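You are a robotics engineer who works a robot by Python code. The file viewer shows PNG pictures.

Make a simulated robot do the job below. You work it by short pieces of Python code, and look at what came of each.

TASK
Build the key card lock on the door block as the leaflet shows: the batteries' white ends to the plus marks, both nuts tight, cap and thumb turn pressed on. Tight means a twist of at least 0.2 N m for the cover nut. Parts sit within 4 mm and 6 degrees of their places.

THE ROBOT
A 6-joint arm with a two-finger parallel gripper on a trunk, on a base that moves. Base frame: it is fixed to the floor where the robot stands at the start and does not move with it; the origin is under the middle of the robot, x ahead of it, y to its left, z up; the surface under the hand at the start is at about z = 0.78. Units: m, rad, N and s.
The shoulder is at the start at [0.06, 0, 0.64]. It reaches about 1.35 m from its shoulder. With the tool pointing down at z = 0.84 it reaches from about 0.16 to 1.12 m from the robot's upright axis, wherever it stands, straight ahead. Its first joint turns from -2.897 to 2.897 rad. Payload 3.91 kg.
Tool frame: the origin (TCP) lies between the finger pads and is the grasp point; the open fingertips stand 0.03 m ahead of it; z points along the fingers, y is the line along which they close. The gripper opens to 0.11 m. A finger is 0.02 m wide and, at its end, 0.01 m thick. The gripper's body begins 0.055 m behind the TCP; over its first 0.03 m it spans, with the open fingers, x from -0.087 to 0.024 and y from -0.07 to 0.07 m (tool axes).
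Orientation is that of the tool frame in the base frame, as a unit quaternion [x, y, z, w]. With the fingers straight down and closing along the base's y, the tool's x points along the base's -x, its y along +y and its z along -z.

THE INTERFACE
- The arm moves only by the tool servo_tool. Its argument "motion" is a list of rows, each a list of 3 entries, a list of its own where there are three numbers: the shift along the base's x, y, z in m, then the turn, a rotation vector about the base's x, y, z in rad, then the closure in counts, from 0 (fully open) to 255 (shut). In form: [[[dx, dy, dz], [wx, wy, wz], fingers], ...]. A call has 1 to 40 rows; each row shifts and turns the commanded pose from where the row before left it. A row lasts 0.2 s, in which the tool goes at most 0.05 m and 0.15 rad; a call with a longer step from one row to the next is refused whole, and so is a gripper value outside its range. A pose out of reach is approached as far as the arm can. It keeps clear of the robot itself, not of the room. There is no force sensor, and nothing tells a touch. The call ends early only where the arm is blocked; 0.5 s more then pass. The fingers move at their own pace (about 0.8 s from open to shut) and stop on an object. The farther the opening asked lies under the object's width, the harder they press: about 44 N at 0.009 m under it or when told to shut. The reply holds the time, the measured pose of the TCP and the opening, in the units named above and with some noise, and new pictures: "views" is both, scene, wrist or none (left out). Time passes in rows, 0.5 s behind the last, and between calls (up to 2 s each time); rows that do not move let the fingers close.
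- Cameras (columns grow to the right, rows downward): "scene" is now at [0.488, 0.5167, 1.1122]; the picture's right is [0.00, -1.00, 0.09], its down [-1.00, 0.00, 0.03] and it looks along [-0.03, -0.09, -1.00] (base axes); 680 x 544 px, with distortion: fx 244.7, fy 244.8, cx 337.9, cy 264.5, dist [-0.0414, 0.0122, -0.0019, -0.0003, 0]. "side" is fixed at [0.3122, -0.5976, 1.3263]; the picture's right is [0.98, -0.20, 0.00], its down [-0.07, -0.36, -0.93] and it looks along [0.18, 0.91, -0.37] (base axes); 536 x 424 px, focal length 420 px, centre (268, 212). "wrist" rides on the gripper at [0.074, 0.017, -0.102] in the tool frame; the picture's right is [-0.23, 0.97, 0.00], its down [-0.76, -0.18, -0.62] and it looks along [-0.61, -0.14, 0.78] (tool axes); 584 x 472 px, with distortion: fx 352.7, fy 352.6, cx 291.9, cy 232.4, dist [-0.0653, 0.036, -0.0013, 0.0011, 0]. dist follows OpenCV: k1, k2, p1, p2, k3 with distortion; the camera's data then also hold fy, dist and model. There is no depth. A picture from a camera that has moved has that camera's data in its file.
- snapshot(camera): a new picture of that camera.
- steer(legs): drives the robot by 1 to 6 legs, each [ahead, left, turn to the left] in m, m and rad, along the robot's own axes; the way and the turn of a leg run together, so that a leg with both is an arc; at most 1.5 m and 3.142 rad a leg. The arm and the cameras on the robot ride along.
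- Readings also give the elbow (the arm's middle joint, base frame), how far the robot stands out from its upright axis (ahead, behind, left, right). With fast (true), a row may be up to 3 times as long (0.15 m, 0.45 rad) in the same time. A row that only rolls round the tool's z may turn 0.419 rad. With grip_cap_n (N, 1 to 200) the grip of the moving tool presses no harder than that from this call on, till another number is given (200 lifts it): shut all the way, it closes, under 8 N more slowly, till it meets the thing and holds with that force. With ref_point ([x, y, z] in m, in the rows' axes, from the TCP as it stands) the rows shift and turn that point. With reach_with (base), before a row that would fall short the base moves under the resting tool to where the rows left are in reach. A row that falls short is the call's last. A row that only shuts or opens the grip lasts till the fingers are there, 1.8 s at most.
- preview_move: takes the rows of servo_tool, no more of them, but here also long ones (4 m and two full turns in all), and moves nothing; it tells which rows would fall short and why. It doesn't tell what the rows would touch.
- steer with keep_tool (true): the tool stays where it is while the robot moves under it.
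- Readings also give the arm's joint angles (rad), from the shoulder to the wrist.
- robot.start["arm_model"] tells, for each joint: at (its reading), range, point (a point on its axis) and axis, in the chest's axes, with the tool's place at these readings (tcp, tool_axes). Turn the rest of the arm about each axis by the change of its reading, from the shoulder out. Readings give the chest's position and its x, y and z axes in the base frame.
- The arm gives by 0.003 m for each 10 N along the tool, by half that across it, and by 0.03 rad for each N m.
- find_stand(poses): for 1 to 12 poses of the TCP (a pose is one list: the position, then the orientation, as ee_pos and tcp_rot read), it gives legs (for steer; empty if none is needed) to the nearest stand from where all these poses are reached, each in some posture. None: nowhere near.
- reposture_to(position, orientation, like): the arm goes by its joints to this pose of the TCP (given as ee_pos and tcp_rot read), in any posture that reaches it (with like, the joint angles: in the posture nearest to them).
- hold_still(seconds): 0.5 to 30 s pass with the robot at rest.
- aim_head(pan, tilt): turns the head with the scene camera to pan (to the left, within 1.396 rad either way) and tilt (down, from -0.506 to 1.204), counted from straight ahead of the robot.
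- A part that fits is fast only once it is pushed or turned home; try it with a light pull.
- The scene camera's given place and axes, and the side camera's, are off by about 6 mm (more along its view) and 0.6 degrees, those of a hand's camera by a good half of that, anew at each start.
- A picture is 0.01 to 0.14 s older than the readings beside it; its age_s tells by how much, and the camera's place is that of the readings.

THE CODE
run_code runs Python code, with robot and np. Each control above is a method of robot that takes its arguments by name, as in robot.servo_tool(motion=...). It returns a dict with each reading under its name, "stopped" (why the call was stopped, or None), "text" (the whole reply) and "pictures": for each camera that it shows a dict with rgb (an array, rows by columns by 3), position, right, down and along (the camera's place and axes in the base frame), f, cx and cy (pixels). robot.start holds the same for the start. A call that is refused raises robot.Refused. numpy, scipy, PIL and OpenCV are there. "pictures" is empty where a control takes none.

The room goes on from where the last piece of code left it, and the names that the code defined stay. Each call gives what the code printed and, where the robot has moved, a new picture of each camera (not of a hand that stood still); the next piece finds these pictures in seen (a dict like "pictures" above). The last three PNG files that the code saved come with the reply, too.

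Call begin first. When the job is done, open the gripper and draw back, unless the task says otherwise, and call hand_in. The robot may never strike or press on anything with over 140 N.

Request:
begin()

```text
The code runs in /workdir/runs/start0.
t: 0.0
ee_pos: [0.3818, 0.5251, 1.0788]
tcp_rot: [0.0, 1.0, -0.002, 0.0]
grip_width: 0.11
joint angles: [-1.023, 0.033, 0.0, 1.522, 0.0, 1.585, 1.023]
elbow: [0.093, 0.0558, 1.2331]
robot x, y, heading: [0.0001, 0.0021, 0.003]
stands out: [0.505, 0.305, 0.595, 0.305]
chest position: [0.0606, 0.0011, 0.6383]
chest axes: [[1.0, 0.0, -0.0021], [0.0, 1.0, -0.0019], [0.0021, 0.0019, 1.0]]
head pan, tilt: [-0.086, 0.033]
at 0 s; pictures: scene, wrist, side
```

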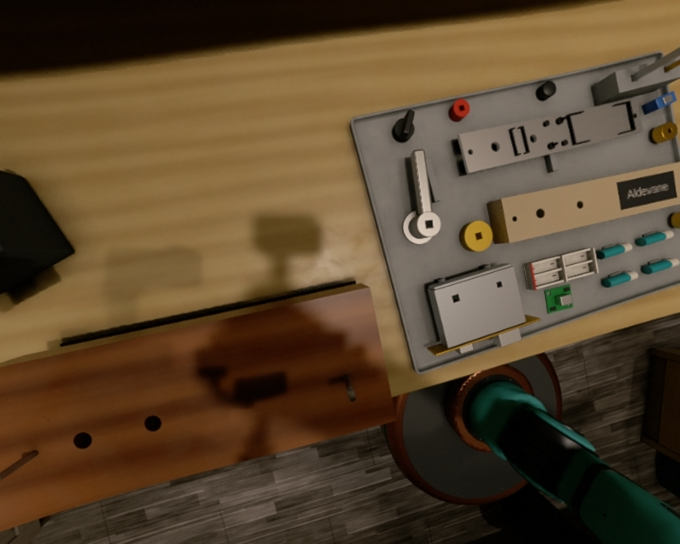

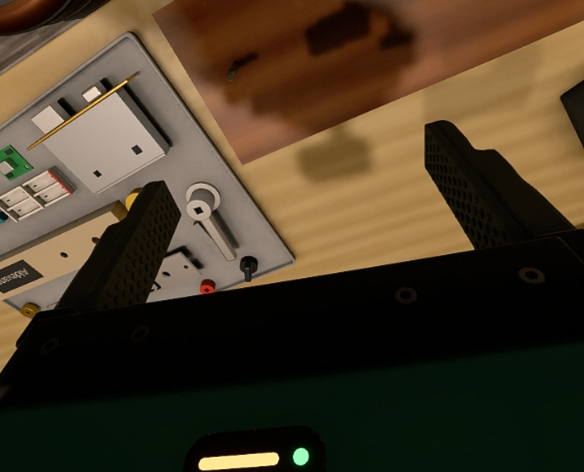

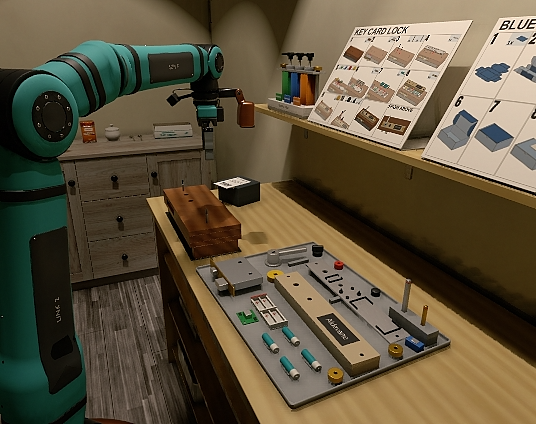

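```python
import numpy as np, cv2
from PIL import Image
s=robot.start
for k,v in s.items():
    if k!='pictures': print(k, v)
for k,v in s['pictures'].items():
    print(k,{a:(b if a!='rgb' else b.shape) for a,b in v.items()})
im=s['pictures']['side']['rgb']
Image.fromarray(im).resize((1608,1272),Image.LANCZOS).save('side.png')
print([m for m in dir(robot) if not m.startswith('_')])
```

```text
stopped None
text t: 0.0
ee_pos: [0.3818, 0.5251, 1.0788]
tcp_rot: [0.0, 1.0, -0.002, 0.0]
grip_width: 0.11
joint angles: [-1.023, 0.033, 0.0, 1.522, 0.0, 1.585, 1.023]
elbow: [0.093, 0.0558, 1.2331]
robot x, y, heading: [0.0001, 0.0021, 0.003]
stands out: [0.505, 0.305, 0.595, 0.305]
chest position: [0.0606, 0.0011, 0.6383]
chest axes: [[1.0, 0.0, -0.0021], [0.0, 1.0, -0.0019], [0.0021, 0.0019, 1.0]]
head pan, tilt: [-0.086, 0.033]
t 0.0
ee_pos [0.3818, 0.5251, 1.0788]
tcp_rot [0.0, 1.0, -0.002, 0.0]
grip_width 0.11
joint angles [-1.023, 0.033, 0.0, 1.522, 0.0, 1.585, 1.023]
elbow [0.093, 0.0558, 1.2331]
robot x, y, heading [0.0001, 0.0021, 0.003]
stands out [0.505, 0.305, 0.595, 0.305]
chest position [0.0606, 0.0011, 0.6383]
chest axes [[1.0, 0.0, -0.0021], [0.0, 1.0, -0.0019], [0.0021, 0.0019, 1.0]]
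head pan, tilt [-0.086, 0.033]
arm_model {'at': [-1.02329, 0.03334, 0.0, 1.52158, -0.00052, 1.58546, 1.02311], 'range': [[-2.86234, 2.86234], [-1.46608, 2.05949], [0.0, 0.0], [0.03491, 2.56563], [-2.86234, 2.86234], [-2.00713, 2.00713], [-3.00197, 3.00197]], 'point': [[-0.001, -0.0009, -0.1494], [-0.0014, -0.0012, 0.0006], [0.0013, 0.0035, 0.1784], [0.0317, 0.0539, 0.5918], [0.1224, 0.2027, 0.6413], [0.316, 0.5203, 0.6482], [0.3163, 0.5205, 0.5782]], 'axis': [[0.0021, 0.0019, -1.0], [-0.8538, 0.5206, -0.0008], [0.0, 0.0, 0.0], [-0.8538, 0.5206, -0.0008], [0.5205, 0.8537, 0.0187], [-0.8538, 0.5206, -0.0013], [0.0032, 0.0027, -1.0]], 'slides': [False, False, False, False, False, False, False], 'tcp': [0.3167, 0.5209, 0.4432], 'tool_axes': [[-1.0, -0.0001, -0.0033], [-0.0001, 1.0, 0.0027], [0.0032, 0.0027, -1.0]]}
scene {'position': array([0.488 , 0.5167, 1.1122]), 'right': array([ 2.000e-04, -9.962e-01,  8.720e-02]), 'down': array([-0.9994,  0.0029,  0.0348]), 'along': array([-0.0349, -0.0872, -0.9956]), 'f': 244.7, 'cx': 337.9, 'cy': 264.5, 'fy': 244.8, 'dist': array([-0.0414,  0.0122, -0.0019, -0.0003,  0.    ]), 'model': 'radial', 'age_s': 0.017, 'rgb': (544, 680, 3)}
wrist {'position': array([0.3078, 0.5414, 1.1813]), 'right': array([ 2.258e-01,  9.742e-01, -8.000e-04]), 'down': array([ 0.7626, -0.1763,  0.6223]), 'along': array([ 0.6061, -0.1411, -0.7828]), 'f': 352.7, 'cx': 291.9, 'cy': 232.4, 'fy': 352.6, 'dist': array([-0.0653,  0.036 , -0.0013,  0.0011,  0.    ]), 'model': 'radial', 'age_s': 0.021, 'rgb': (472, 584, 3)}
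side {'position': array([ 0.3122, -0.5976,  1.3263]), 'right': array([ 0.9802, -0.198 ,  0.    ]), 'down': array([-0.0727, -0.36  , -0.9301]), 'along': array([ 0.1841,  0.9117, -0.3672]), 'f': 420.5, 'cx': 268.0, 'cy': 212.0, 'age_s': 0.095, 'rgb': (424, 536, 3)}
['Refused', 'start']
at 0 s; pictures: side.png
```

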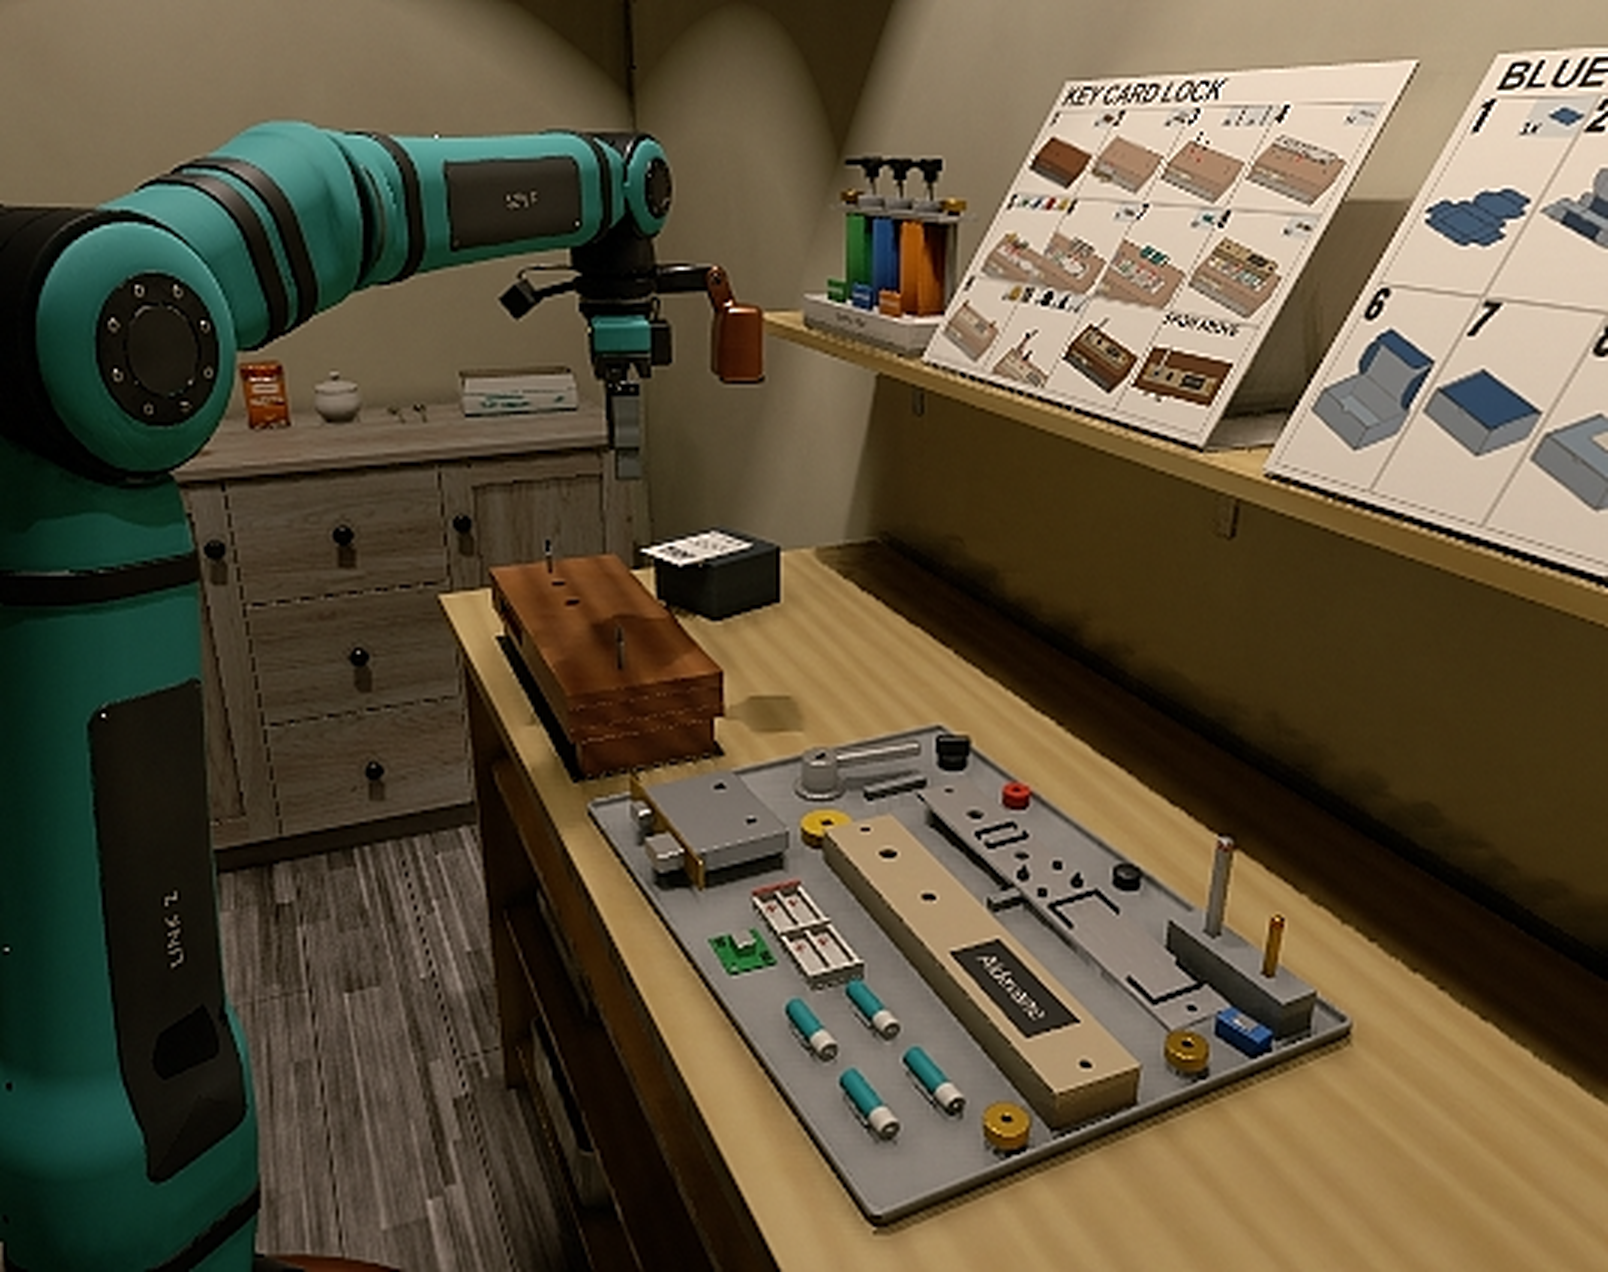

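```python
from scipy.spatial.transform import Rotation as Rot
import scipy.optimize as so, pickle, time
np.set_printoptions(precision=4,suppress=True,linewidth=160)
def Kd(c):
    K=np.array([[c['f'],0,c['cx']],[0,c.get('fy',c['f']),c['cy']],[0,0,1.]])
    return K,np.array(c.get('dist',np.zeros(5)),float)
def Rc(c):
    R=np.array([c['right'],c['down'],c['along']],float).T
    u,_,vt=np.linalg.svd(R); return u@vt
def ray(c,uv):
    K,d=Kd(c)
    uv=np.array(uv,float).reshape(-1,1,2)
    n=cv2.undistortPointsIter(uv,K,d,None,None,(3,50,1e-9)).reshape(-1,2)
    v=np.c_[n,np.ones(len(n))]@Rc(c).T
    return v/np.linalg.norm(v,axis=1,keepdims=True)
def onz(c,uv,z):
    v=ray(c,uv); p=np.array(c['position'])
    r=p+v*((z-p[2])/v[:,2:3])
    return r[0] if np.ndim(uv)==1 else r
def proj(c,P):
    K,d=Kd(c); P=np.array(P,float); one=P.ndim==1
    q=(P.reshape(-1,3)-c['position'])@Rc(c)
    x=q[:,0]/q[:,2]; y=q[:,1]/q[:,2]; r2=x*x+y*y
    k=1+d[0]*r2+d[1]*r2*r2+d[4]*r2**3
    xd=x*k+2*d[2]*x*y+d[3]*(r2+2*x*x); yd=y*k+d[2]*(r2+2*y*y)+2*d[3]*x*y
    uv=np.c_[K[0,0]*xd+K[0,2],K[1,1]*yd+K[1,2]]
    uv[q[:,2]<=0]=-1e4
    return uv[0] if one else uv
def tri(obs):
    A=np.zeros((3,3));b=np.zeros(3)
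    for c,uv in obs:
        v=ray(c,uv)[0]; M=np.eye(3)-np.outer(v,v); A+=M; b+=M@c['position']
    p=np.linalg.solve(A,b)
    return p,[np.round(proj(c,p)-uv,1) for c,uv in obs]
def save(c,name,scale=2,box=None,gamma=1.0):
    im=c['rgb'] if isinstance(c,dict) else c
    if box: im=im[box[1]:box[3],box[0]:box[2]]
    if gamma!=1: im=(255*(im/255.)**gamma).astype(np.uint8)
    Image.fromarray(im).resize((int(im.shape[1]*scale),int(im.shape[0]*scale)),Image.BICUBIC).save(name)
P0=s['pictures']
print(tri([(P0['scene'],(351,119)),(P0['side'],(940/3,727/3)),(P0['wrist'],(295,261))]))
print(tri([(P0['scene'],(417,372)),(P0['side'],(588/3,803/3)),(P0['wrist'],(130,32))]))
print(tri([(P0['scene'],(371,287)),(P0['side'],(722/3,672/3)),(P0['wrist'],(243,163))]))
print(tri([(P0['scene'],(395,421)),(P0['side'],(567/3,697/3)),(P0['wrist'],(153,14))]))
r=robot.aim_head(pan=-0.3,tilt=-0.5)
print(r['text'])
P1=r['pictures']['scene']
save(P1,'a.png',2,gamma=0.7)
```

```text
(array([0.6644, 0.4675, 0.792 ]), [array([3. , 2.1]), array([ 0.5, -0.3]), array([ 2.8, -0.3])])
(array([0.3241, 0.3758, 0.7937]), [array([1.9, 2.1]), array([1.9, 0.2]), array([ 1.4, -3.7])])
(array([0.453 , 0.4604, 0.8702]), [array([1.5, 3.6]), array([1.4, 0. ]), array([ 1.9, -0.9])])
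(array([0.3123, 0.4322, 0.8705]), [array([2.3, 0.8]), array([ 1.6, -0.1]), array([ 0.9, -6.4])])
t: 1.4
ee_pos: [0.382, 0.5253, 1.0788]
tcp_rot: [0.0, 1.0, -0.002, 0.0]
grip_width: 0.11
joint angles: [-1.023, 0.035, 0.0, 1.52, 0.0, 1.587, 1.023]
elbow: [0.0951, 0.0583, 1.2294]
robot x, y, heading: [0.0001, 0.0021, 0.003]
stands out: [0.544, 0.305, 0.595, 0.305]
chest position: [0.0606, 0.0011, 0.6383]
chest axes: [[1.0, 0.0, -0.0021], [0.0, 1.0, -0.0019], [0.0021, 0.0019, 1.0]]
head pan, tilt: [-0.3, -0.497]
at 1 s; pictures: scene, wrist, side, a.png
```

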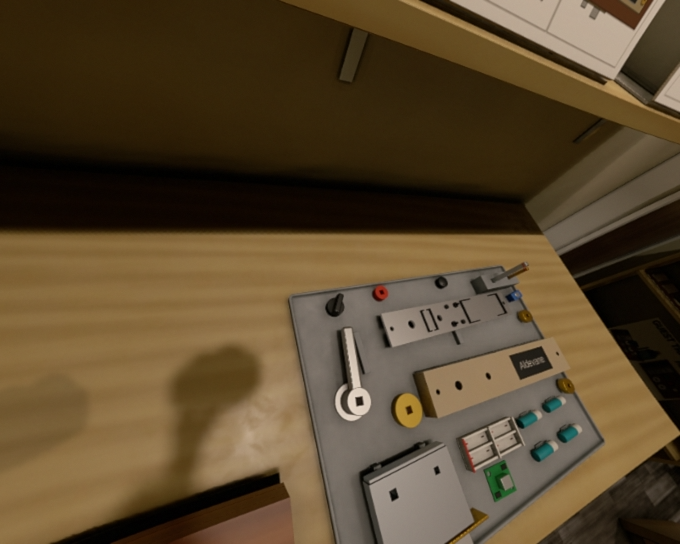

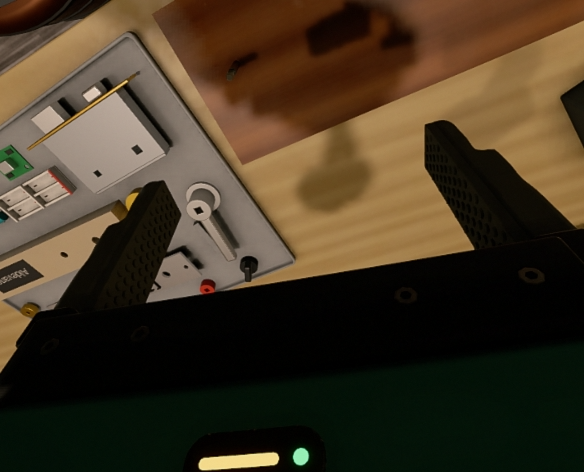

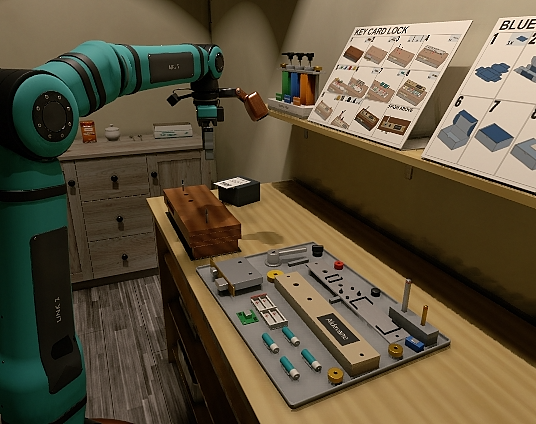

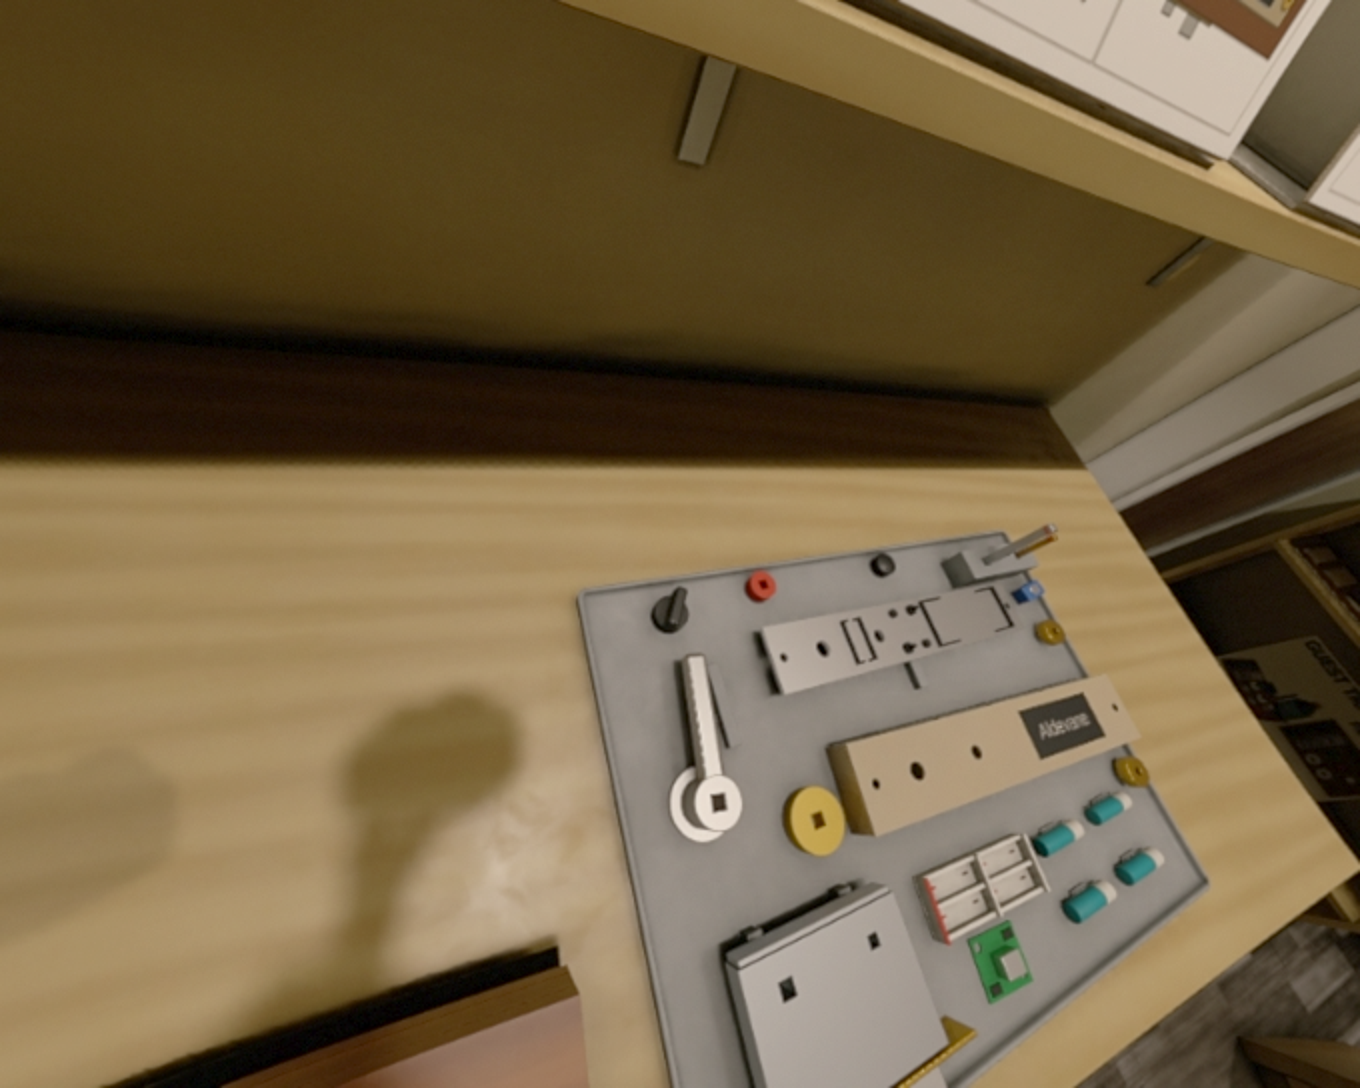

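```python
p,e=tri([(P1,(1228/2,160/2)),(P0['side'],(1204/3,447/3))]);print(p,e)
p2,e=tri([(P1,(1308/2,205/2)),(P0['side'],(1266/3,474/3))]);print(p2,e)
bl=onz(P0['side'],(922/3,362/3),p[2]);print(bl)
u=(p-bl)/np.linalg.norm(p-bl);print(u,np.linalg.norm(p-bl))
# top corners: same coordinate along u
def onplane(c,uv,p0,n):
    v=ray(c,uv)[0]; return c['position']+v*((p0-c['position'])@n/(v@n))
print(onplane(P0['side'],(1417/3,61/3),p,u),onplane(P0['side'],(1066/3,78/3),bl,u))
print(onz(P0['side'],[(440/3,596/3),(880/3,540/3),(775/3,1270/3)],0.78))
```

```text
[0.7794 0.2373 1.1126] [array([ 3.6, -4.2]), array([-0.4,  1.3])]
[0.7878 0.1656 1.1101] [array([ 3.3, -3.3]), array([-0.4,  1.3])]
[0.6894 0.6587 1.1126]
[ 0.209  -0.9779  0.    ] 0.43092629573842395
[0.9254 0.2685 1.3764] [0.8373 0.6903 1.3816]
[[ 0.1563  0.9879  0.78  ]
 [ 0.7705  1.111   0.78  ]
 [ 0.3941 -0.1163  0.78  ]]
at 1 s; pictures: none, as the robot has not moved
```

```python
class S: pass
st=S(); st.r=r; st.g=0
st.p=np.array(r['ee_pos']); st.R=Rot.from_quat(r['tcp_rot']).as_matrix()
LOG=[]
def meas(r=None):
    r=r or st.r
    return np.array(r['ee_pos']),Rot.from_quat(r['tcp_rot']).as_matrix()
def rv(v): return Rot.from_rotvec(v).as_matrix()
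def Rz(a): return rv([0,0,a])
RD=np.diag([-1.,1,-1])
def rows_to(p0,R0,p,R,g,v=0.03,w=0.1):
    d=p-p0; a=Rot.from_matrix(R@R0.T).as_rotvec()
    n=max(1,int(np.ceil(max(np.linalg.norm(d)/v,np.linalg.norm(a)/w)-1e-9)))
    return [[(d/n).tolist(),(a/n).tolist(),int(g)] for _ in range(n)]
def send(rows,views='none',**kw):
    out=None
    for i in range(0,len(rows),40):
        ch=rows[i:i+40]
        a=dict(motion=ch,**kw)
        if i+40>=len(rows) and views!='none': a['views']=views
        out=robot.servo_tool(**a); st.r=out
        for d,w,g in ch:
            st.p=st.p+np.array(d); st.R=rv(w)@st.R; st.g=g
        if out['stopped']:
            print('STOPPED:',out['stopped']); print(out['text']); st.p,st.R=meas(); break
    return out
def err():
    p,R=meas(); return p-st.p,Rot.from_matrix(R@st.R.T).as_rotvec()
def move(p=None,R=None,g=None,v=0.03,w=0.1,wait=1,views='none',q=False,**kw):
    p=st.p if p is None else np.array(p,float); R=st.R if R is None else R; g=st.g if g is None else g
    rows=rows_to(st.p,st.R,p,R,g,v,w)+[[[0,0,0],[0,0,0],int(g)]]*wait
    out=send(rows,views,**kw)
    if not q:
        e=err(); print('t',out['t'],'at',np.array(out['ee_pos']),'err mm',np.round(e[0]*1e3,1),'deg',np.round(np.degrees(e[1]),2),'w',out['grip_width'])
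    return out
def snap(cam):
    o=robot.snapshot(camera=cam); return o['pictures'][cam]
def head(pan,tilt):
    o=robot.aim_head(pan=pan,tilt=tilt); st.r=o; return o['pictures']['scene']
TH=np.radians(12.0)
c=head(0,-0.5)
pm,Rm=meas(); off=Rm.T@(c['position']-pm); print(off, Rm.T@Rc(c))
n_=np.array([np.cos(TH),np.sin(TH),0]); u_=np.array([np.sin(TH),-np.cos(TH),0])
LC=np.array([0.8078,0.4637,1.246]); LN=-n_*np.cos(np.radians(29.5))+np.array([0,0,1])*np.sin(np.radians(29.5)); LU=np.cross(LN,u_)
print(LN,LU)
Rl=Rz(TH)@rv([0,-np.radians(31.5),0])@RD
tp=LC+0.22*LN-Rl@off; print(tp)
print(robot.preview_move(motion=rows_to(st.p,st.R,tp,Rl,0))['text'])
```

```text
[-0.1523 -0.0001 -0.0573] [[-0.0001  0.8795 -0.4759]
 [-1.      0.0012  0.0025]
 [ 0.0027  0.4759  0.8795]]
[-0.8513 -0.181   0.4924] [0.4817 0.1024 0.8704]
[0.5227 0.4032 1.2259]
every row is in reach
at 3 s; pictures: scene, wrist, side
```

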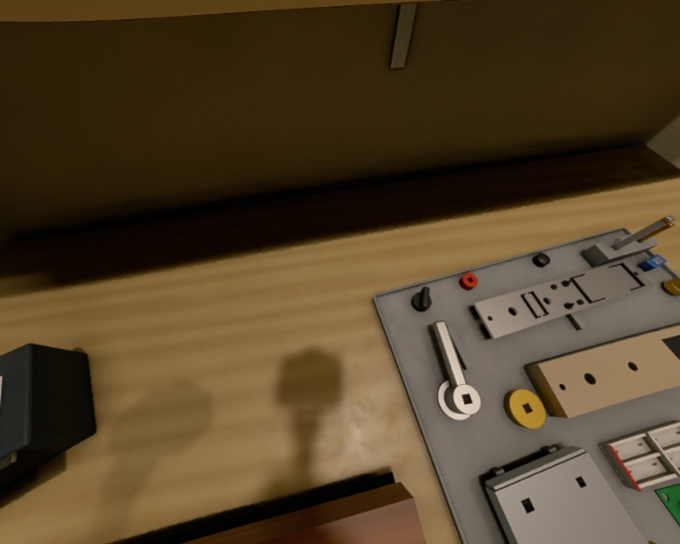

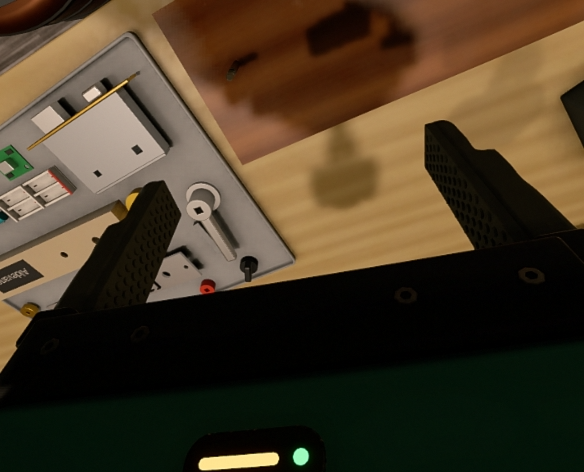

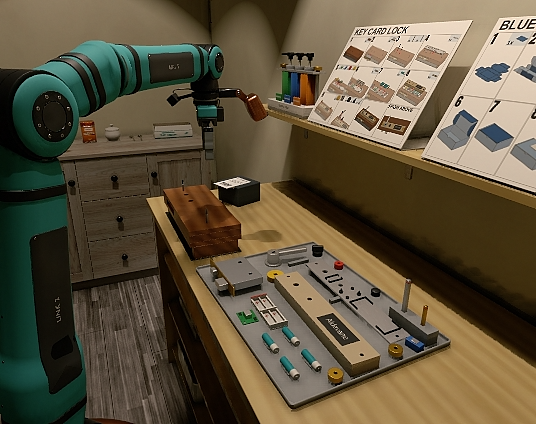

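```python
move(tp,Rl,wait=2)
c=snap('scene'); LF=[c]
save(c,'a.png',2.5)
```

```text
t 5.5 at [0.5196 0.3995 1.227 ] err mm [-3.1 -3.7  1.1] deg [-0.02 -0.01 -0.08] w 0.11
at 6 s; pictures: scene, wrist, side, a.png
```

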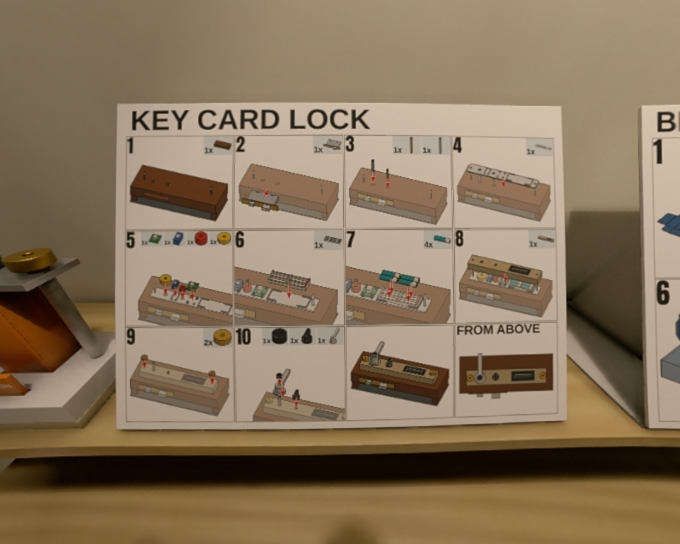

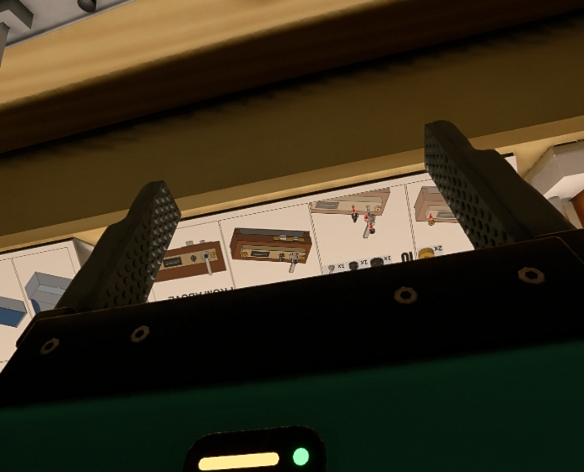

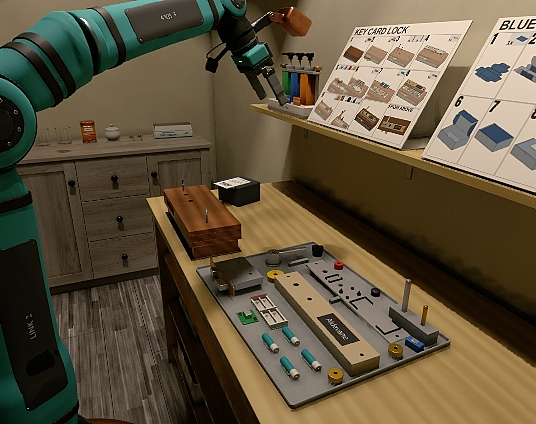

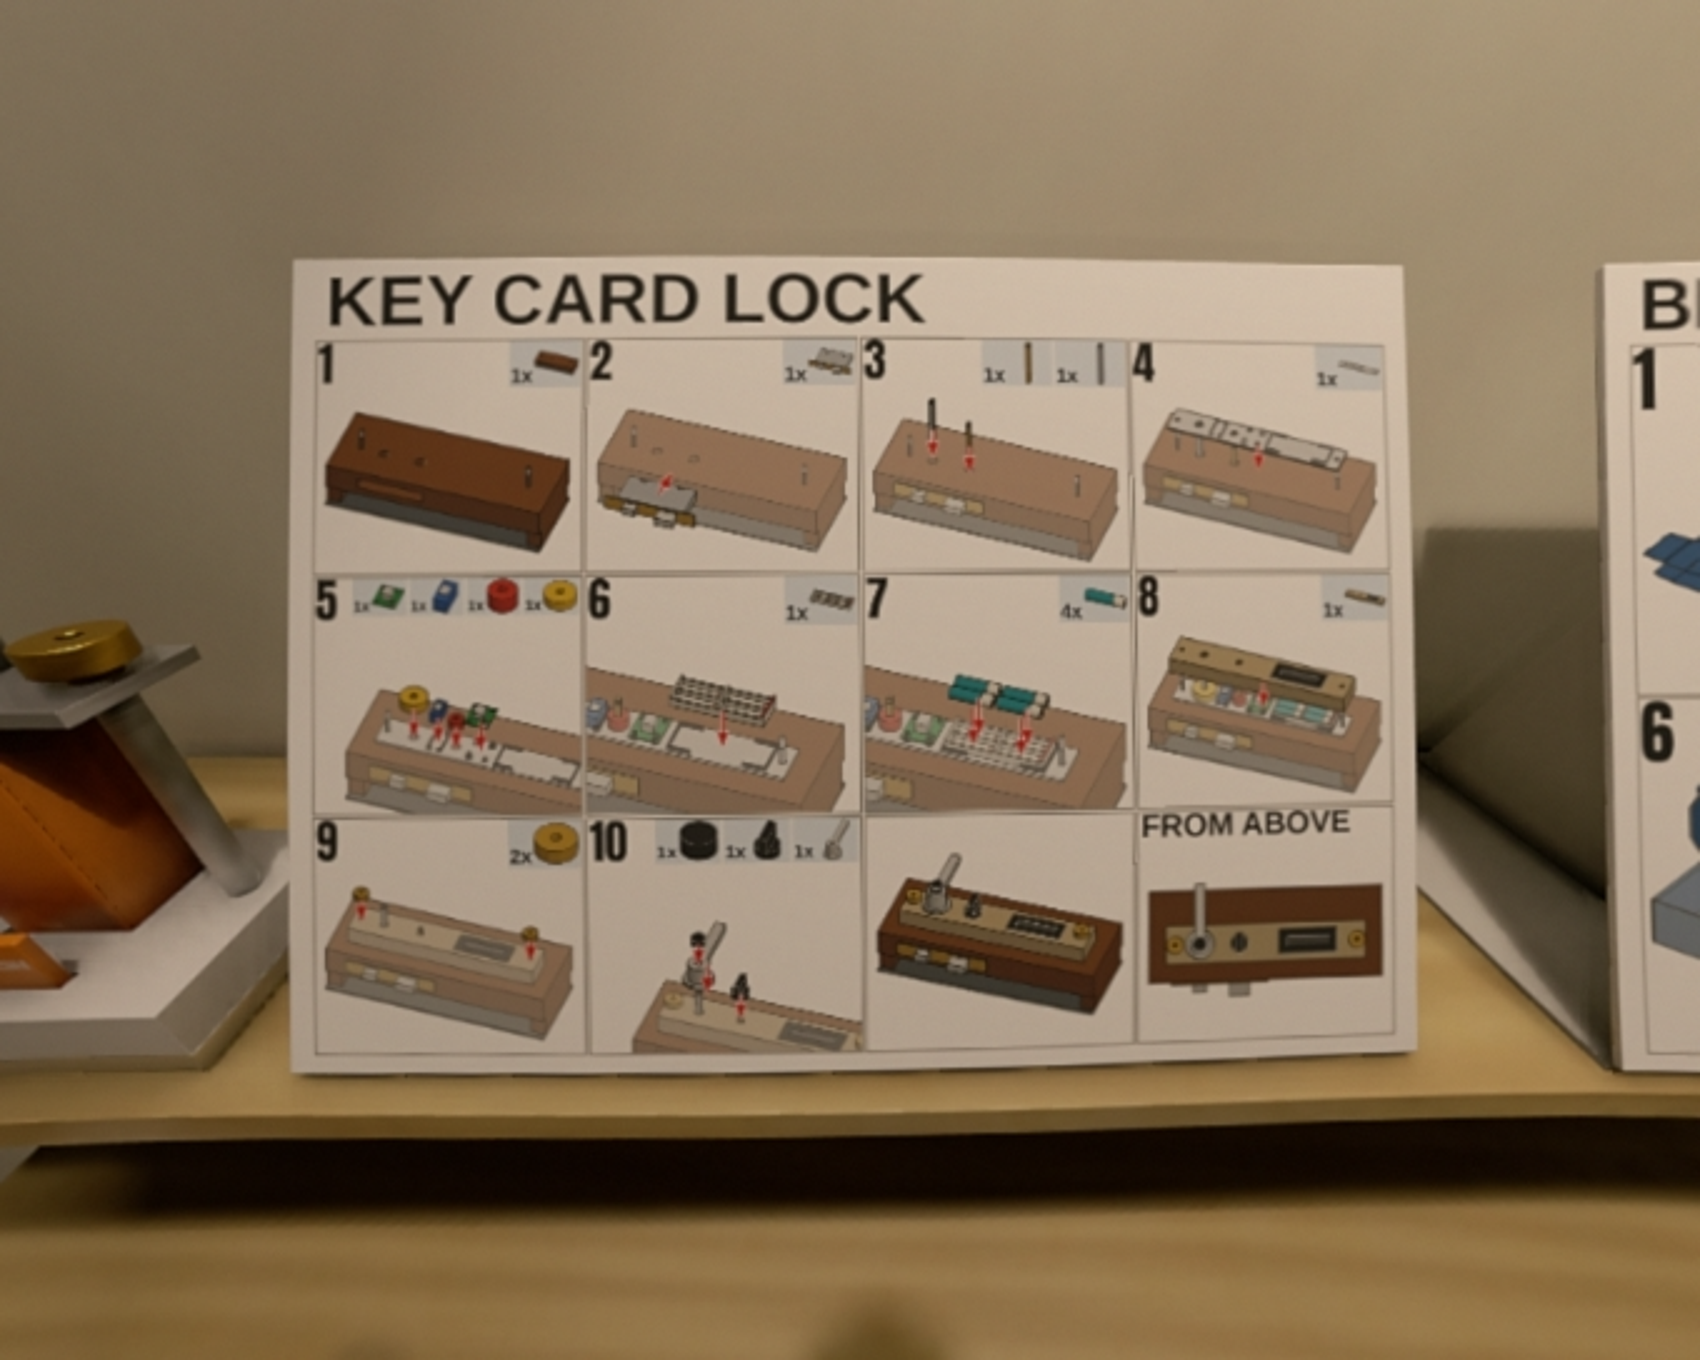

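```python
o=robot.hold_still(seconds=1); st.r=o; print(err())
c=LF[0]
cs=[]
for a,b in [((293,260),(1066,78)),((1403,265),(1417,61)),((1417,1051),(1204,447)),((291,1073),(922,362))]:
    p,e=tri([(c,np.array(a)/2.5-0.3),(P0['side'],np.array(b)/3-0.33)]);print(p,e);cs.append(p)
cs=np.array(cs); LC=cs.mean(0)
LX=(cs[1]+cs[2]-cs[0]-cs[3]);LX/=np.linalg.norm(LX); LU=(cs[0]+cs[1]-cs[2]-cs[3]);LU/=np.linalg.norm(LU); LN=np.cross(LX,LU); print(LC,LX,LU,LN)
def leaf(uv): return onplane(c,np.array(uv)/2.5,LC,LN)
ims=[]
for uv in [(590,700),(1000,700)]:
    move(leaf(uv)+0.10*LN-Rl@off,Rl,wait=3)
    k=snap('scene'); ims.append(k)
save(ims[0],'a.png',2.5); save(ims[1],'b.png',2.5)
```

```text
(array([-0.0034, -0.0037,  0.0015]), array([-0.0004, -0.0002, -0.0013]))
[0.8281 0.6699 1.3779] [array([-2.1, -4.9]), array([-0. ,  1.4])]
[0.9262 0.2707 1.3751] [array([ 1.1, -2.6]), array([-0.1,  1.1])]
[0.7787 0.2358 1.117 ] [array([-0.1,  0.6]), array([ 0.2, -0.1])]
[0.6845 0.6448 1.116 ] [array([-0.5,  0.4]), array([0.1, 0. ])]
[0.8044 0.4553 1.2465] [ 0.2314 -0.9729 -0.0021] [0.4861 0.1001 0.8682] [-0.8444 -0.2019  0.496 ]
t 8.4 at [0.5918 0.5069 1.1588] err mm [-1.8 -0.4  2. ] deg [-0.02 -0.01 -0.08] w 0.11
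t 10.1 at [0.6257 0.3627 1.1573] err mm [-1.1 -1.5  2.2] deg [ 0.03 -0.01  0.17] w 0.11
at 10 s; pictures: scene, wrist, side, a.png, b.png
```

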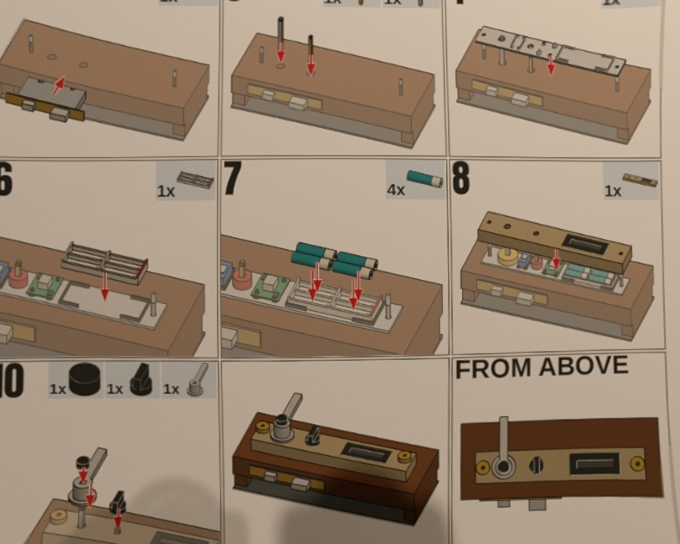

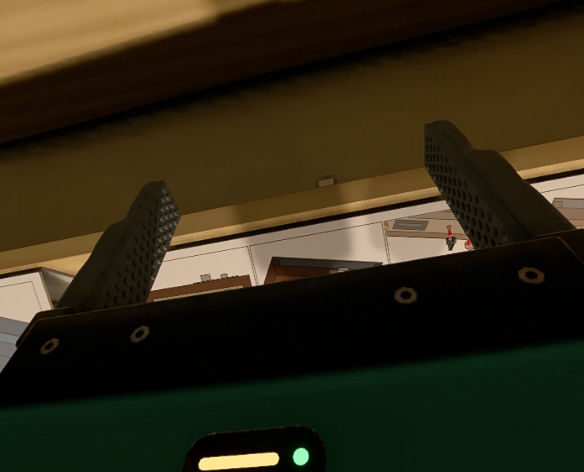

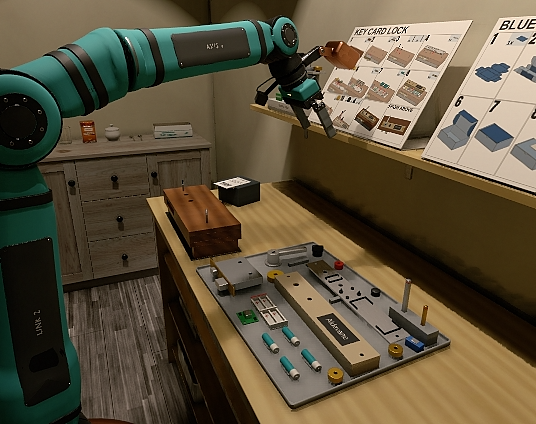

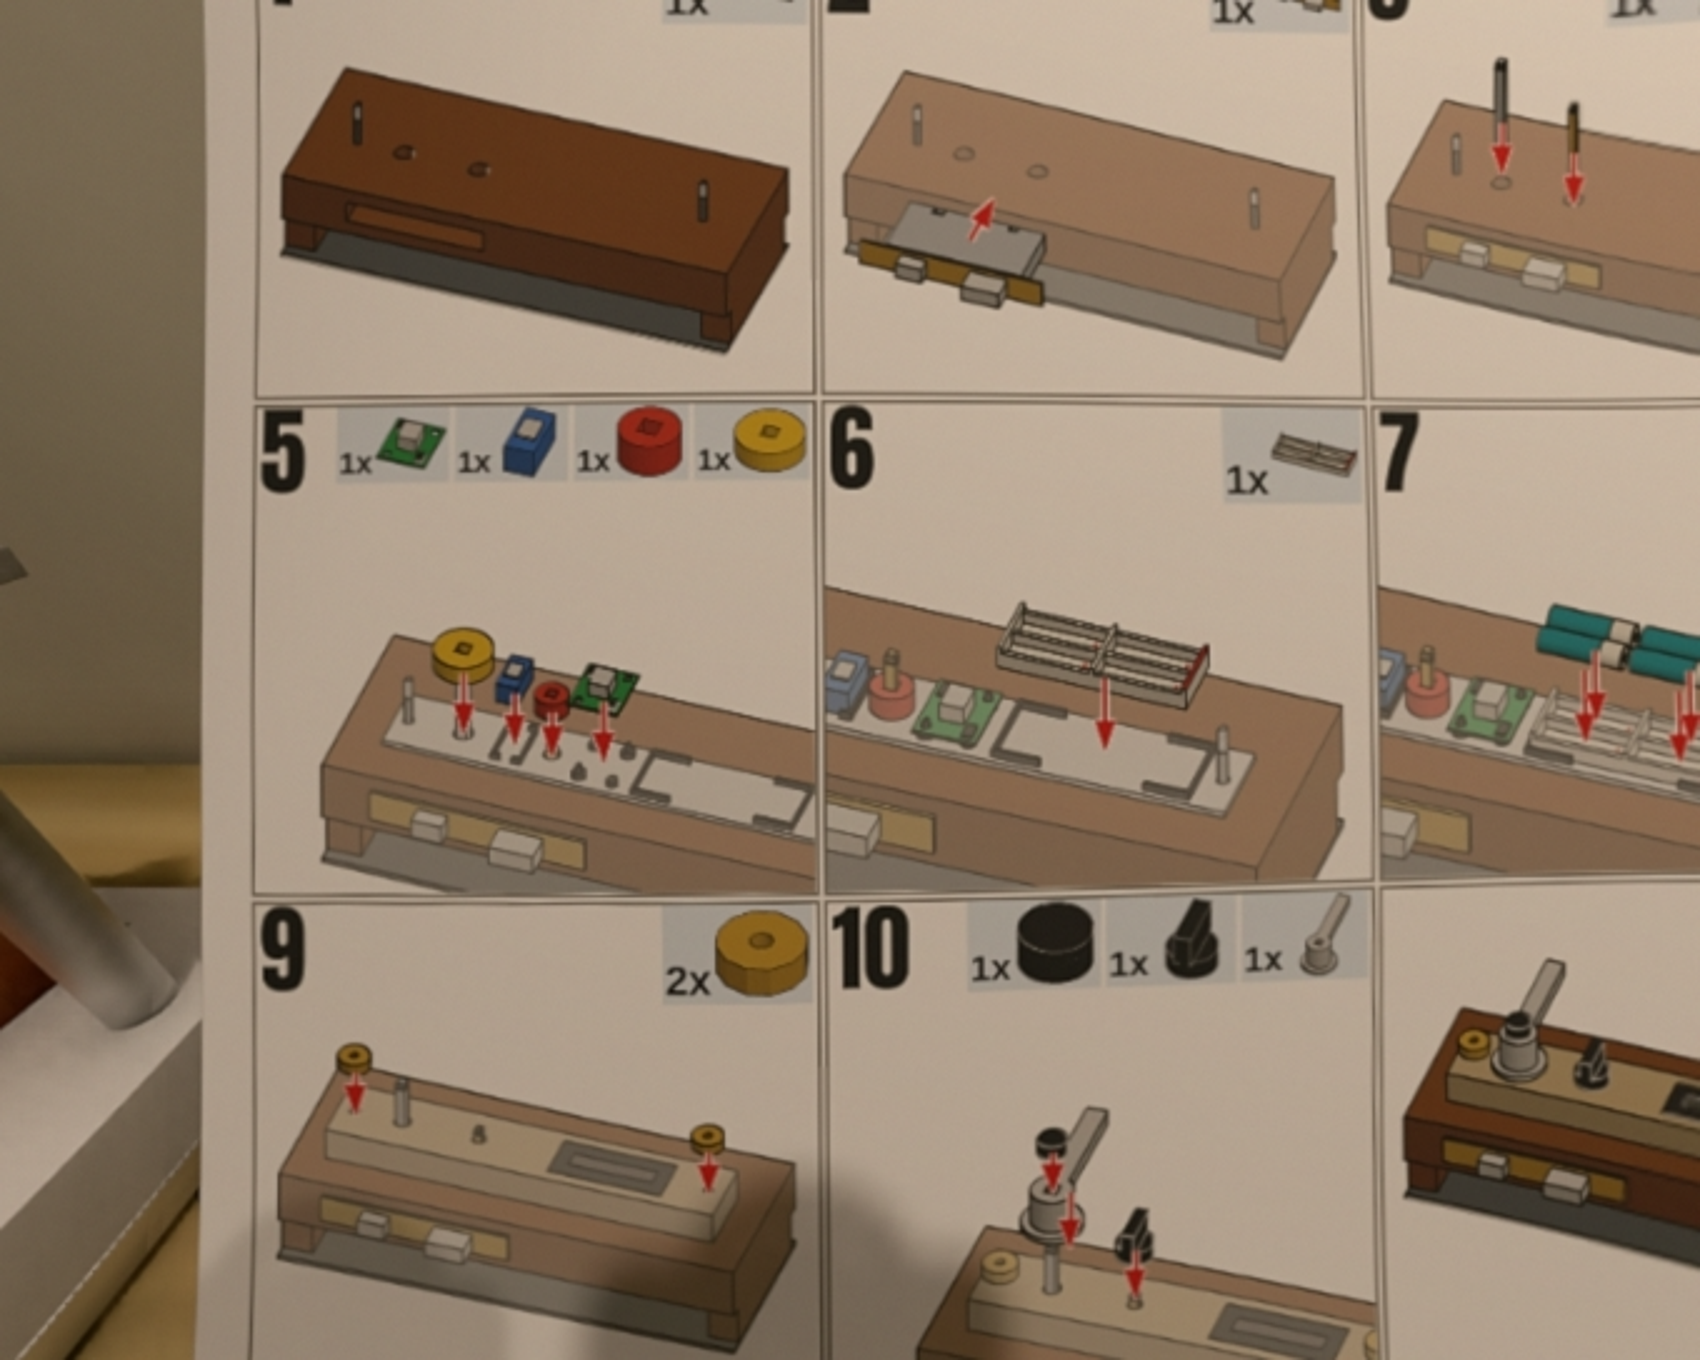

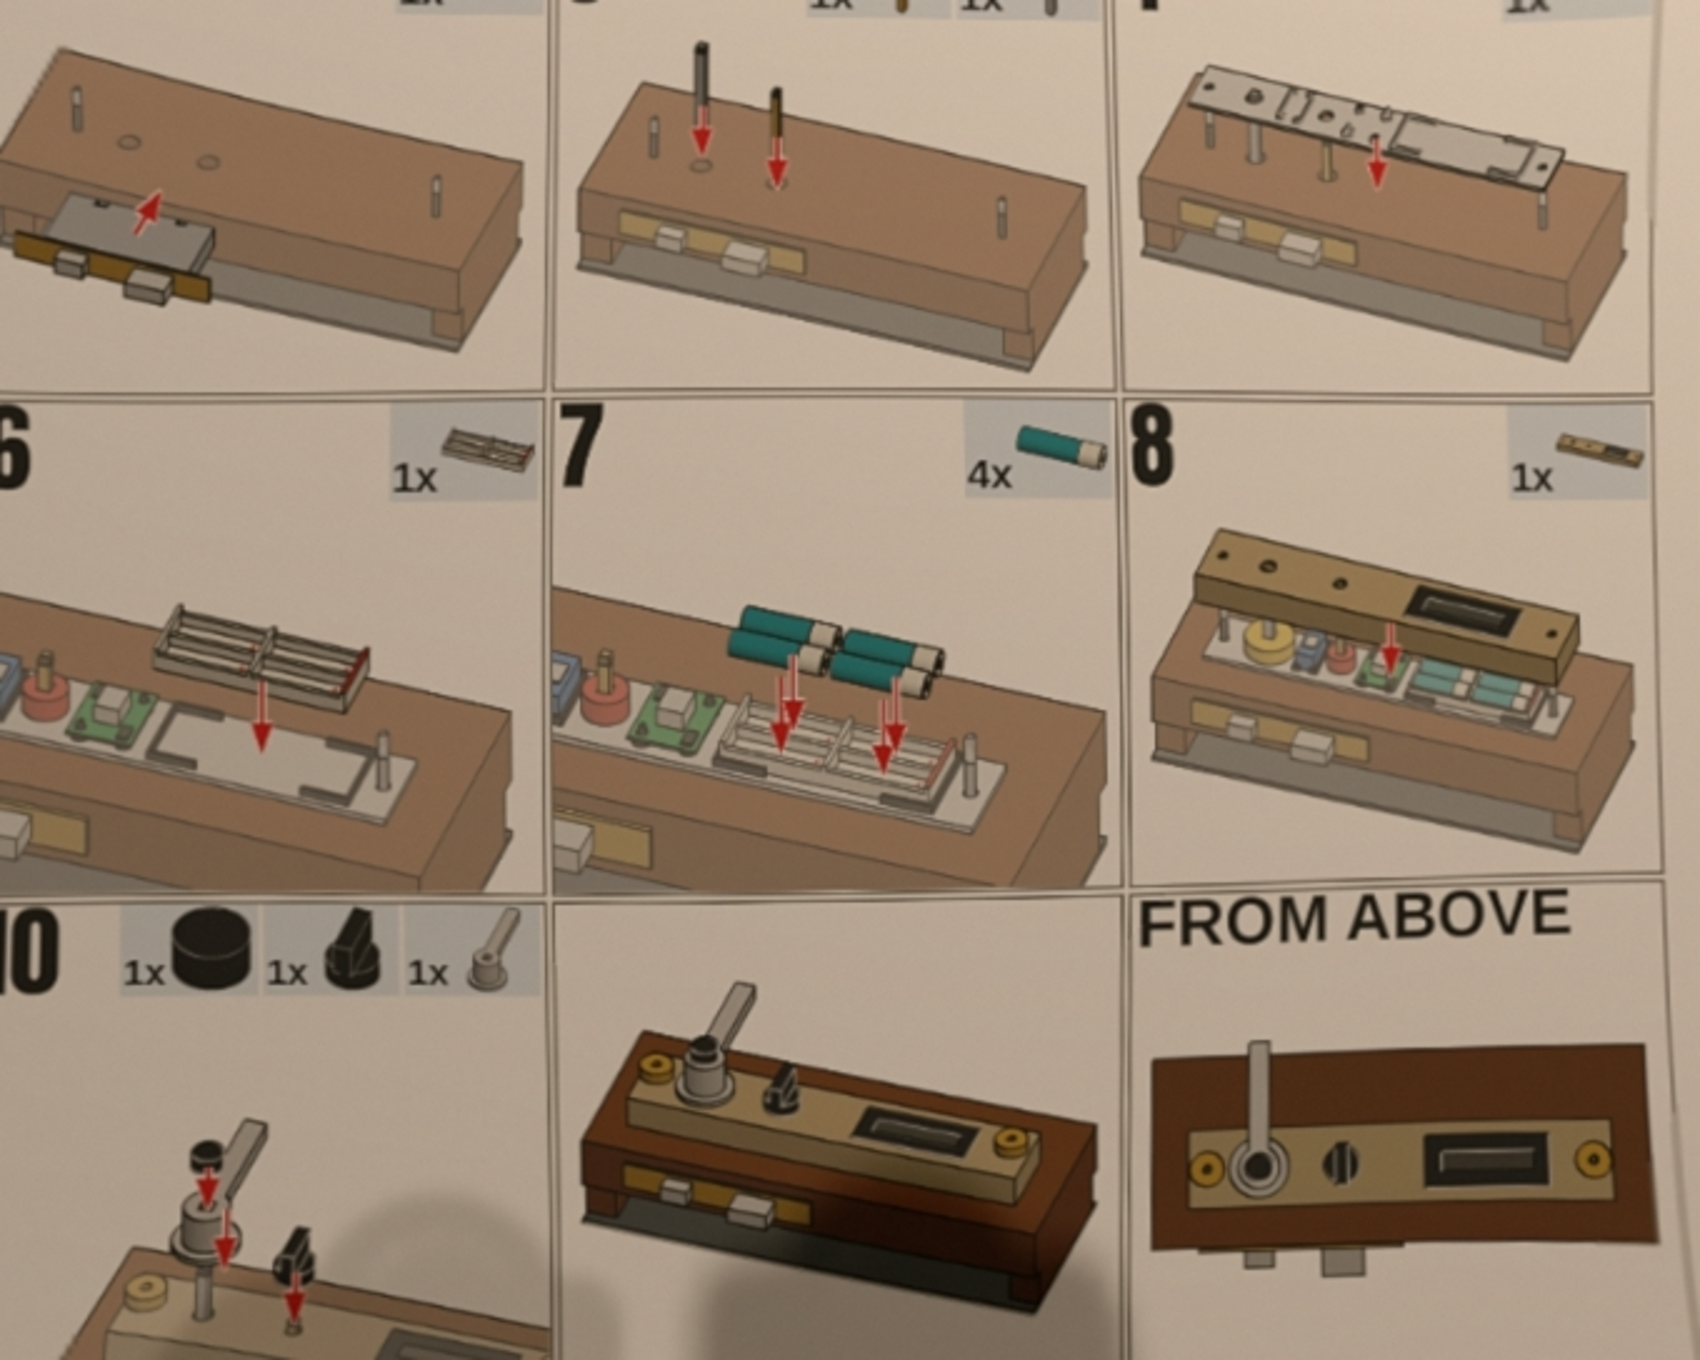

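```python
ims2=[]
for uv,d in [((870,720),0.06),((470,700),0.055),((1080,440),0.065)]:
    move(leaf(uv)+0.09*LN-Rl@off,Rl,wait=0,q=True)
    move(leaf(uv)+d*LN-Rl@off,Rl,wait=3,v=0.015)
    k=snap('scene'); ims2.append(k)
    move(leaf(uv)+0.09*LN-Rl@off,Rl,wait=0,q=True)
save(ims2[0],'a.png',2.2,box=(0,60,680,480)); save(ims2[1],'b.png',2.5,box=(80,60,600,500)); save(ims2[2],'c.png',2.2,box=(0,60,680,480))
```

```text
t 12.3 at [0.6445 0.4172 1.1311] err mm [-2.  -0.   1.5] deg [-0.02 -0.01 -0.08] w 0.11
t 15.8 at [0.6197 0.5579 1.1352] err mm [-2.  -0.6  0.3] deg [-0.02 -0.01 -0.08] w 0.11
t 19.8 at [0.7078 0.3519 1.2211] err mm [-0.9 -0.4  2.1] deg [0.02 0.1  0.18] w 0.11
at 21 s; pictures: scene, wrist, side, a.png, b.png, c.png
```

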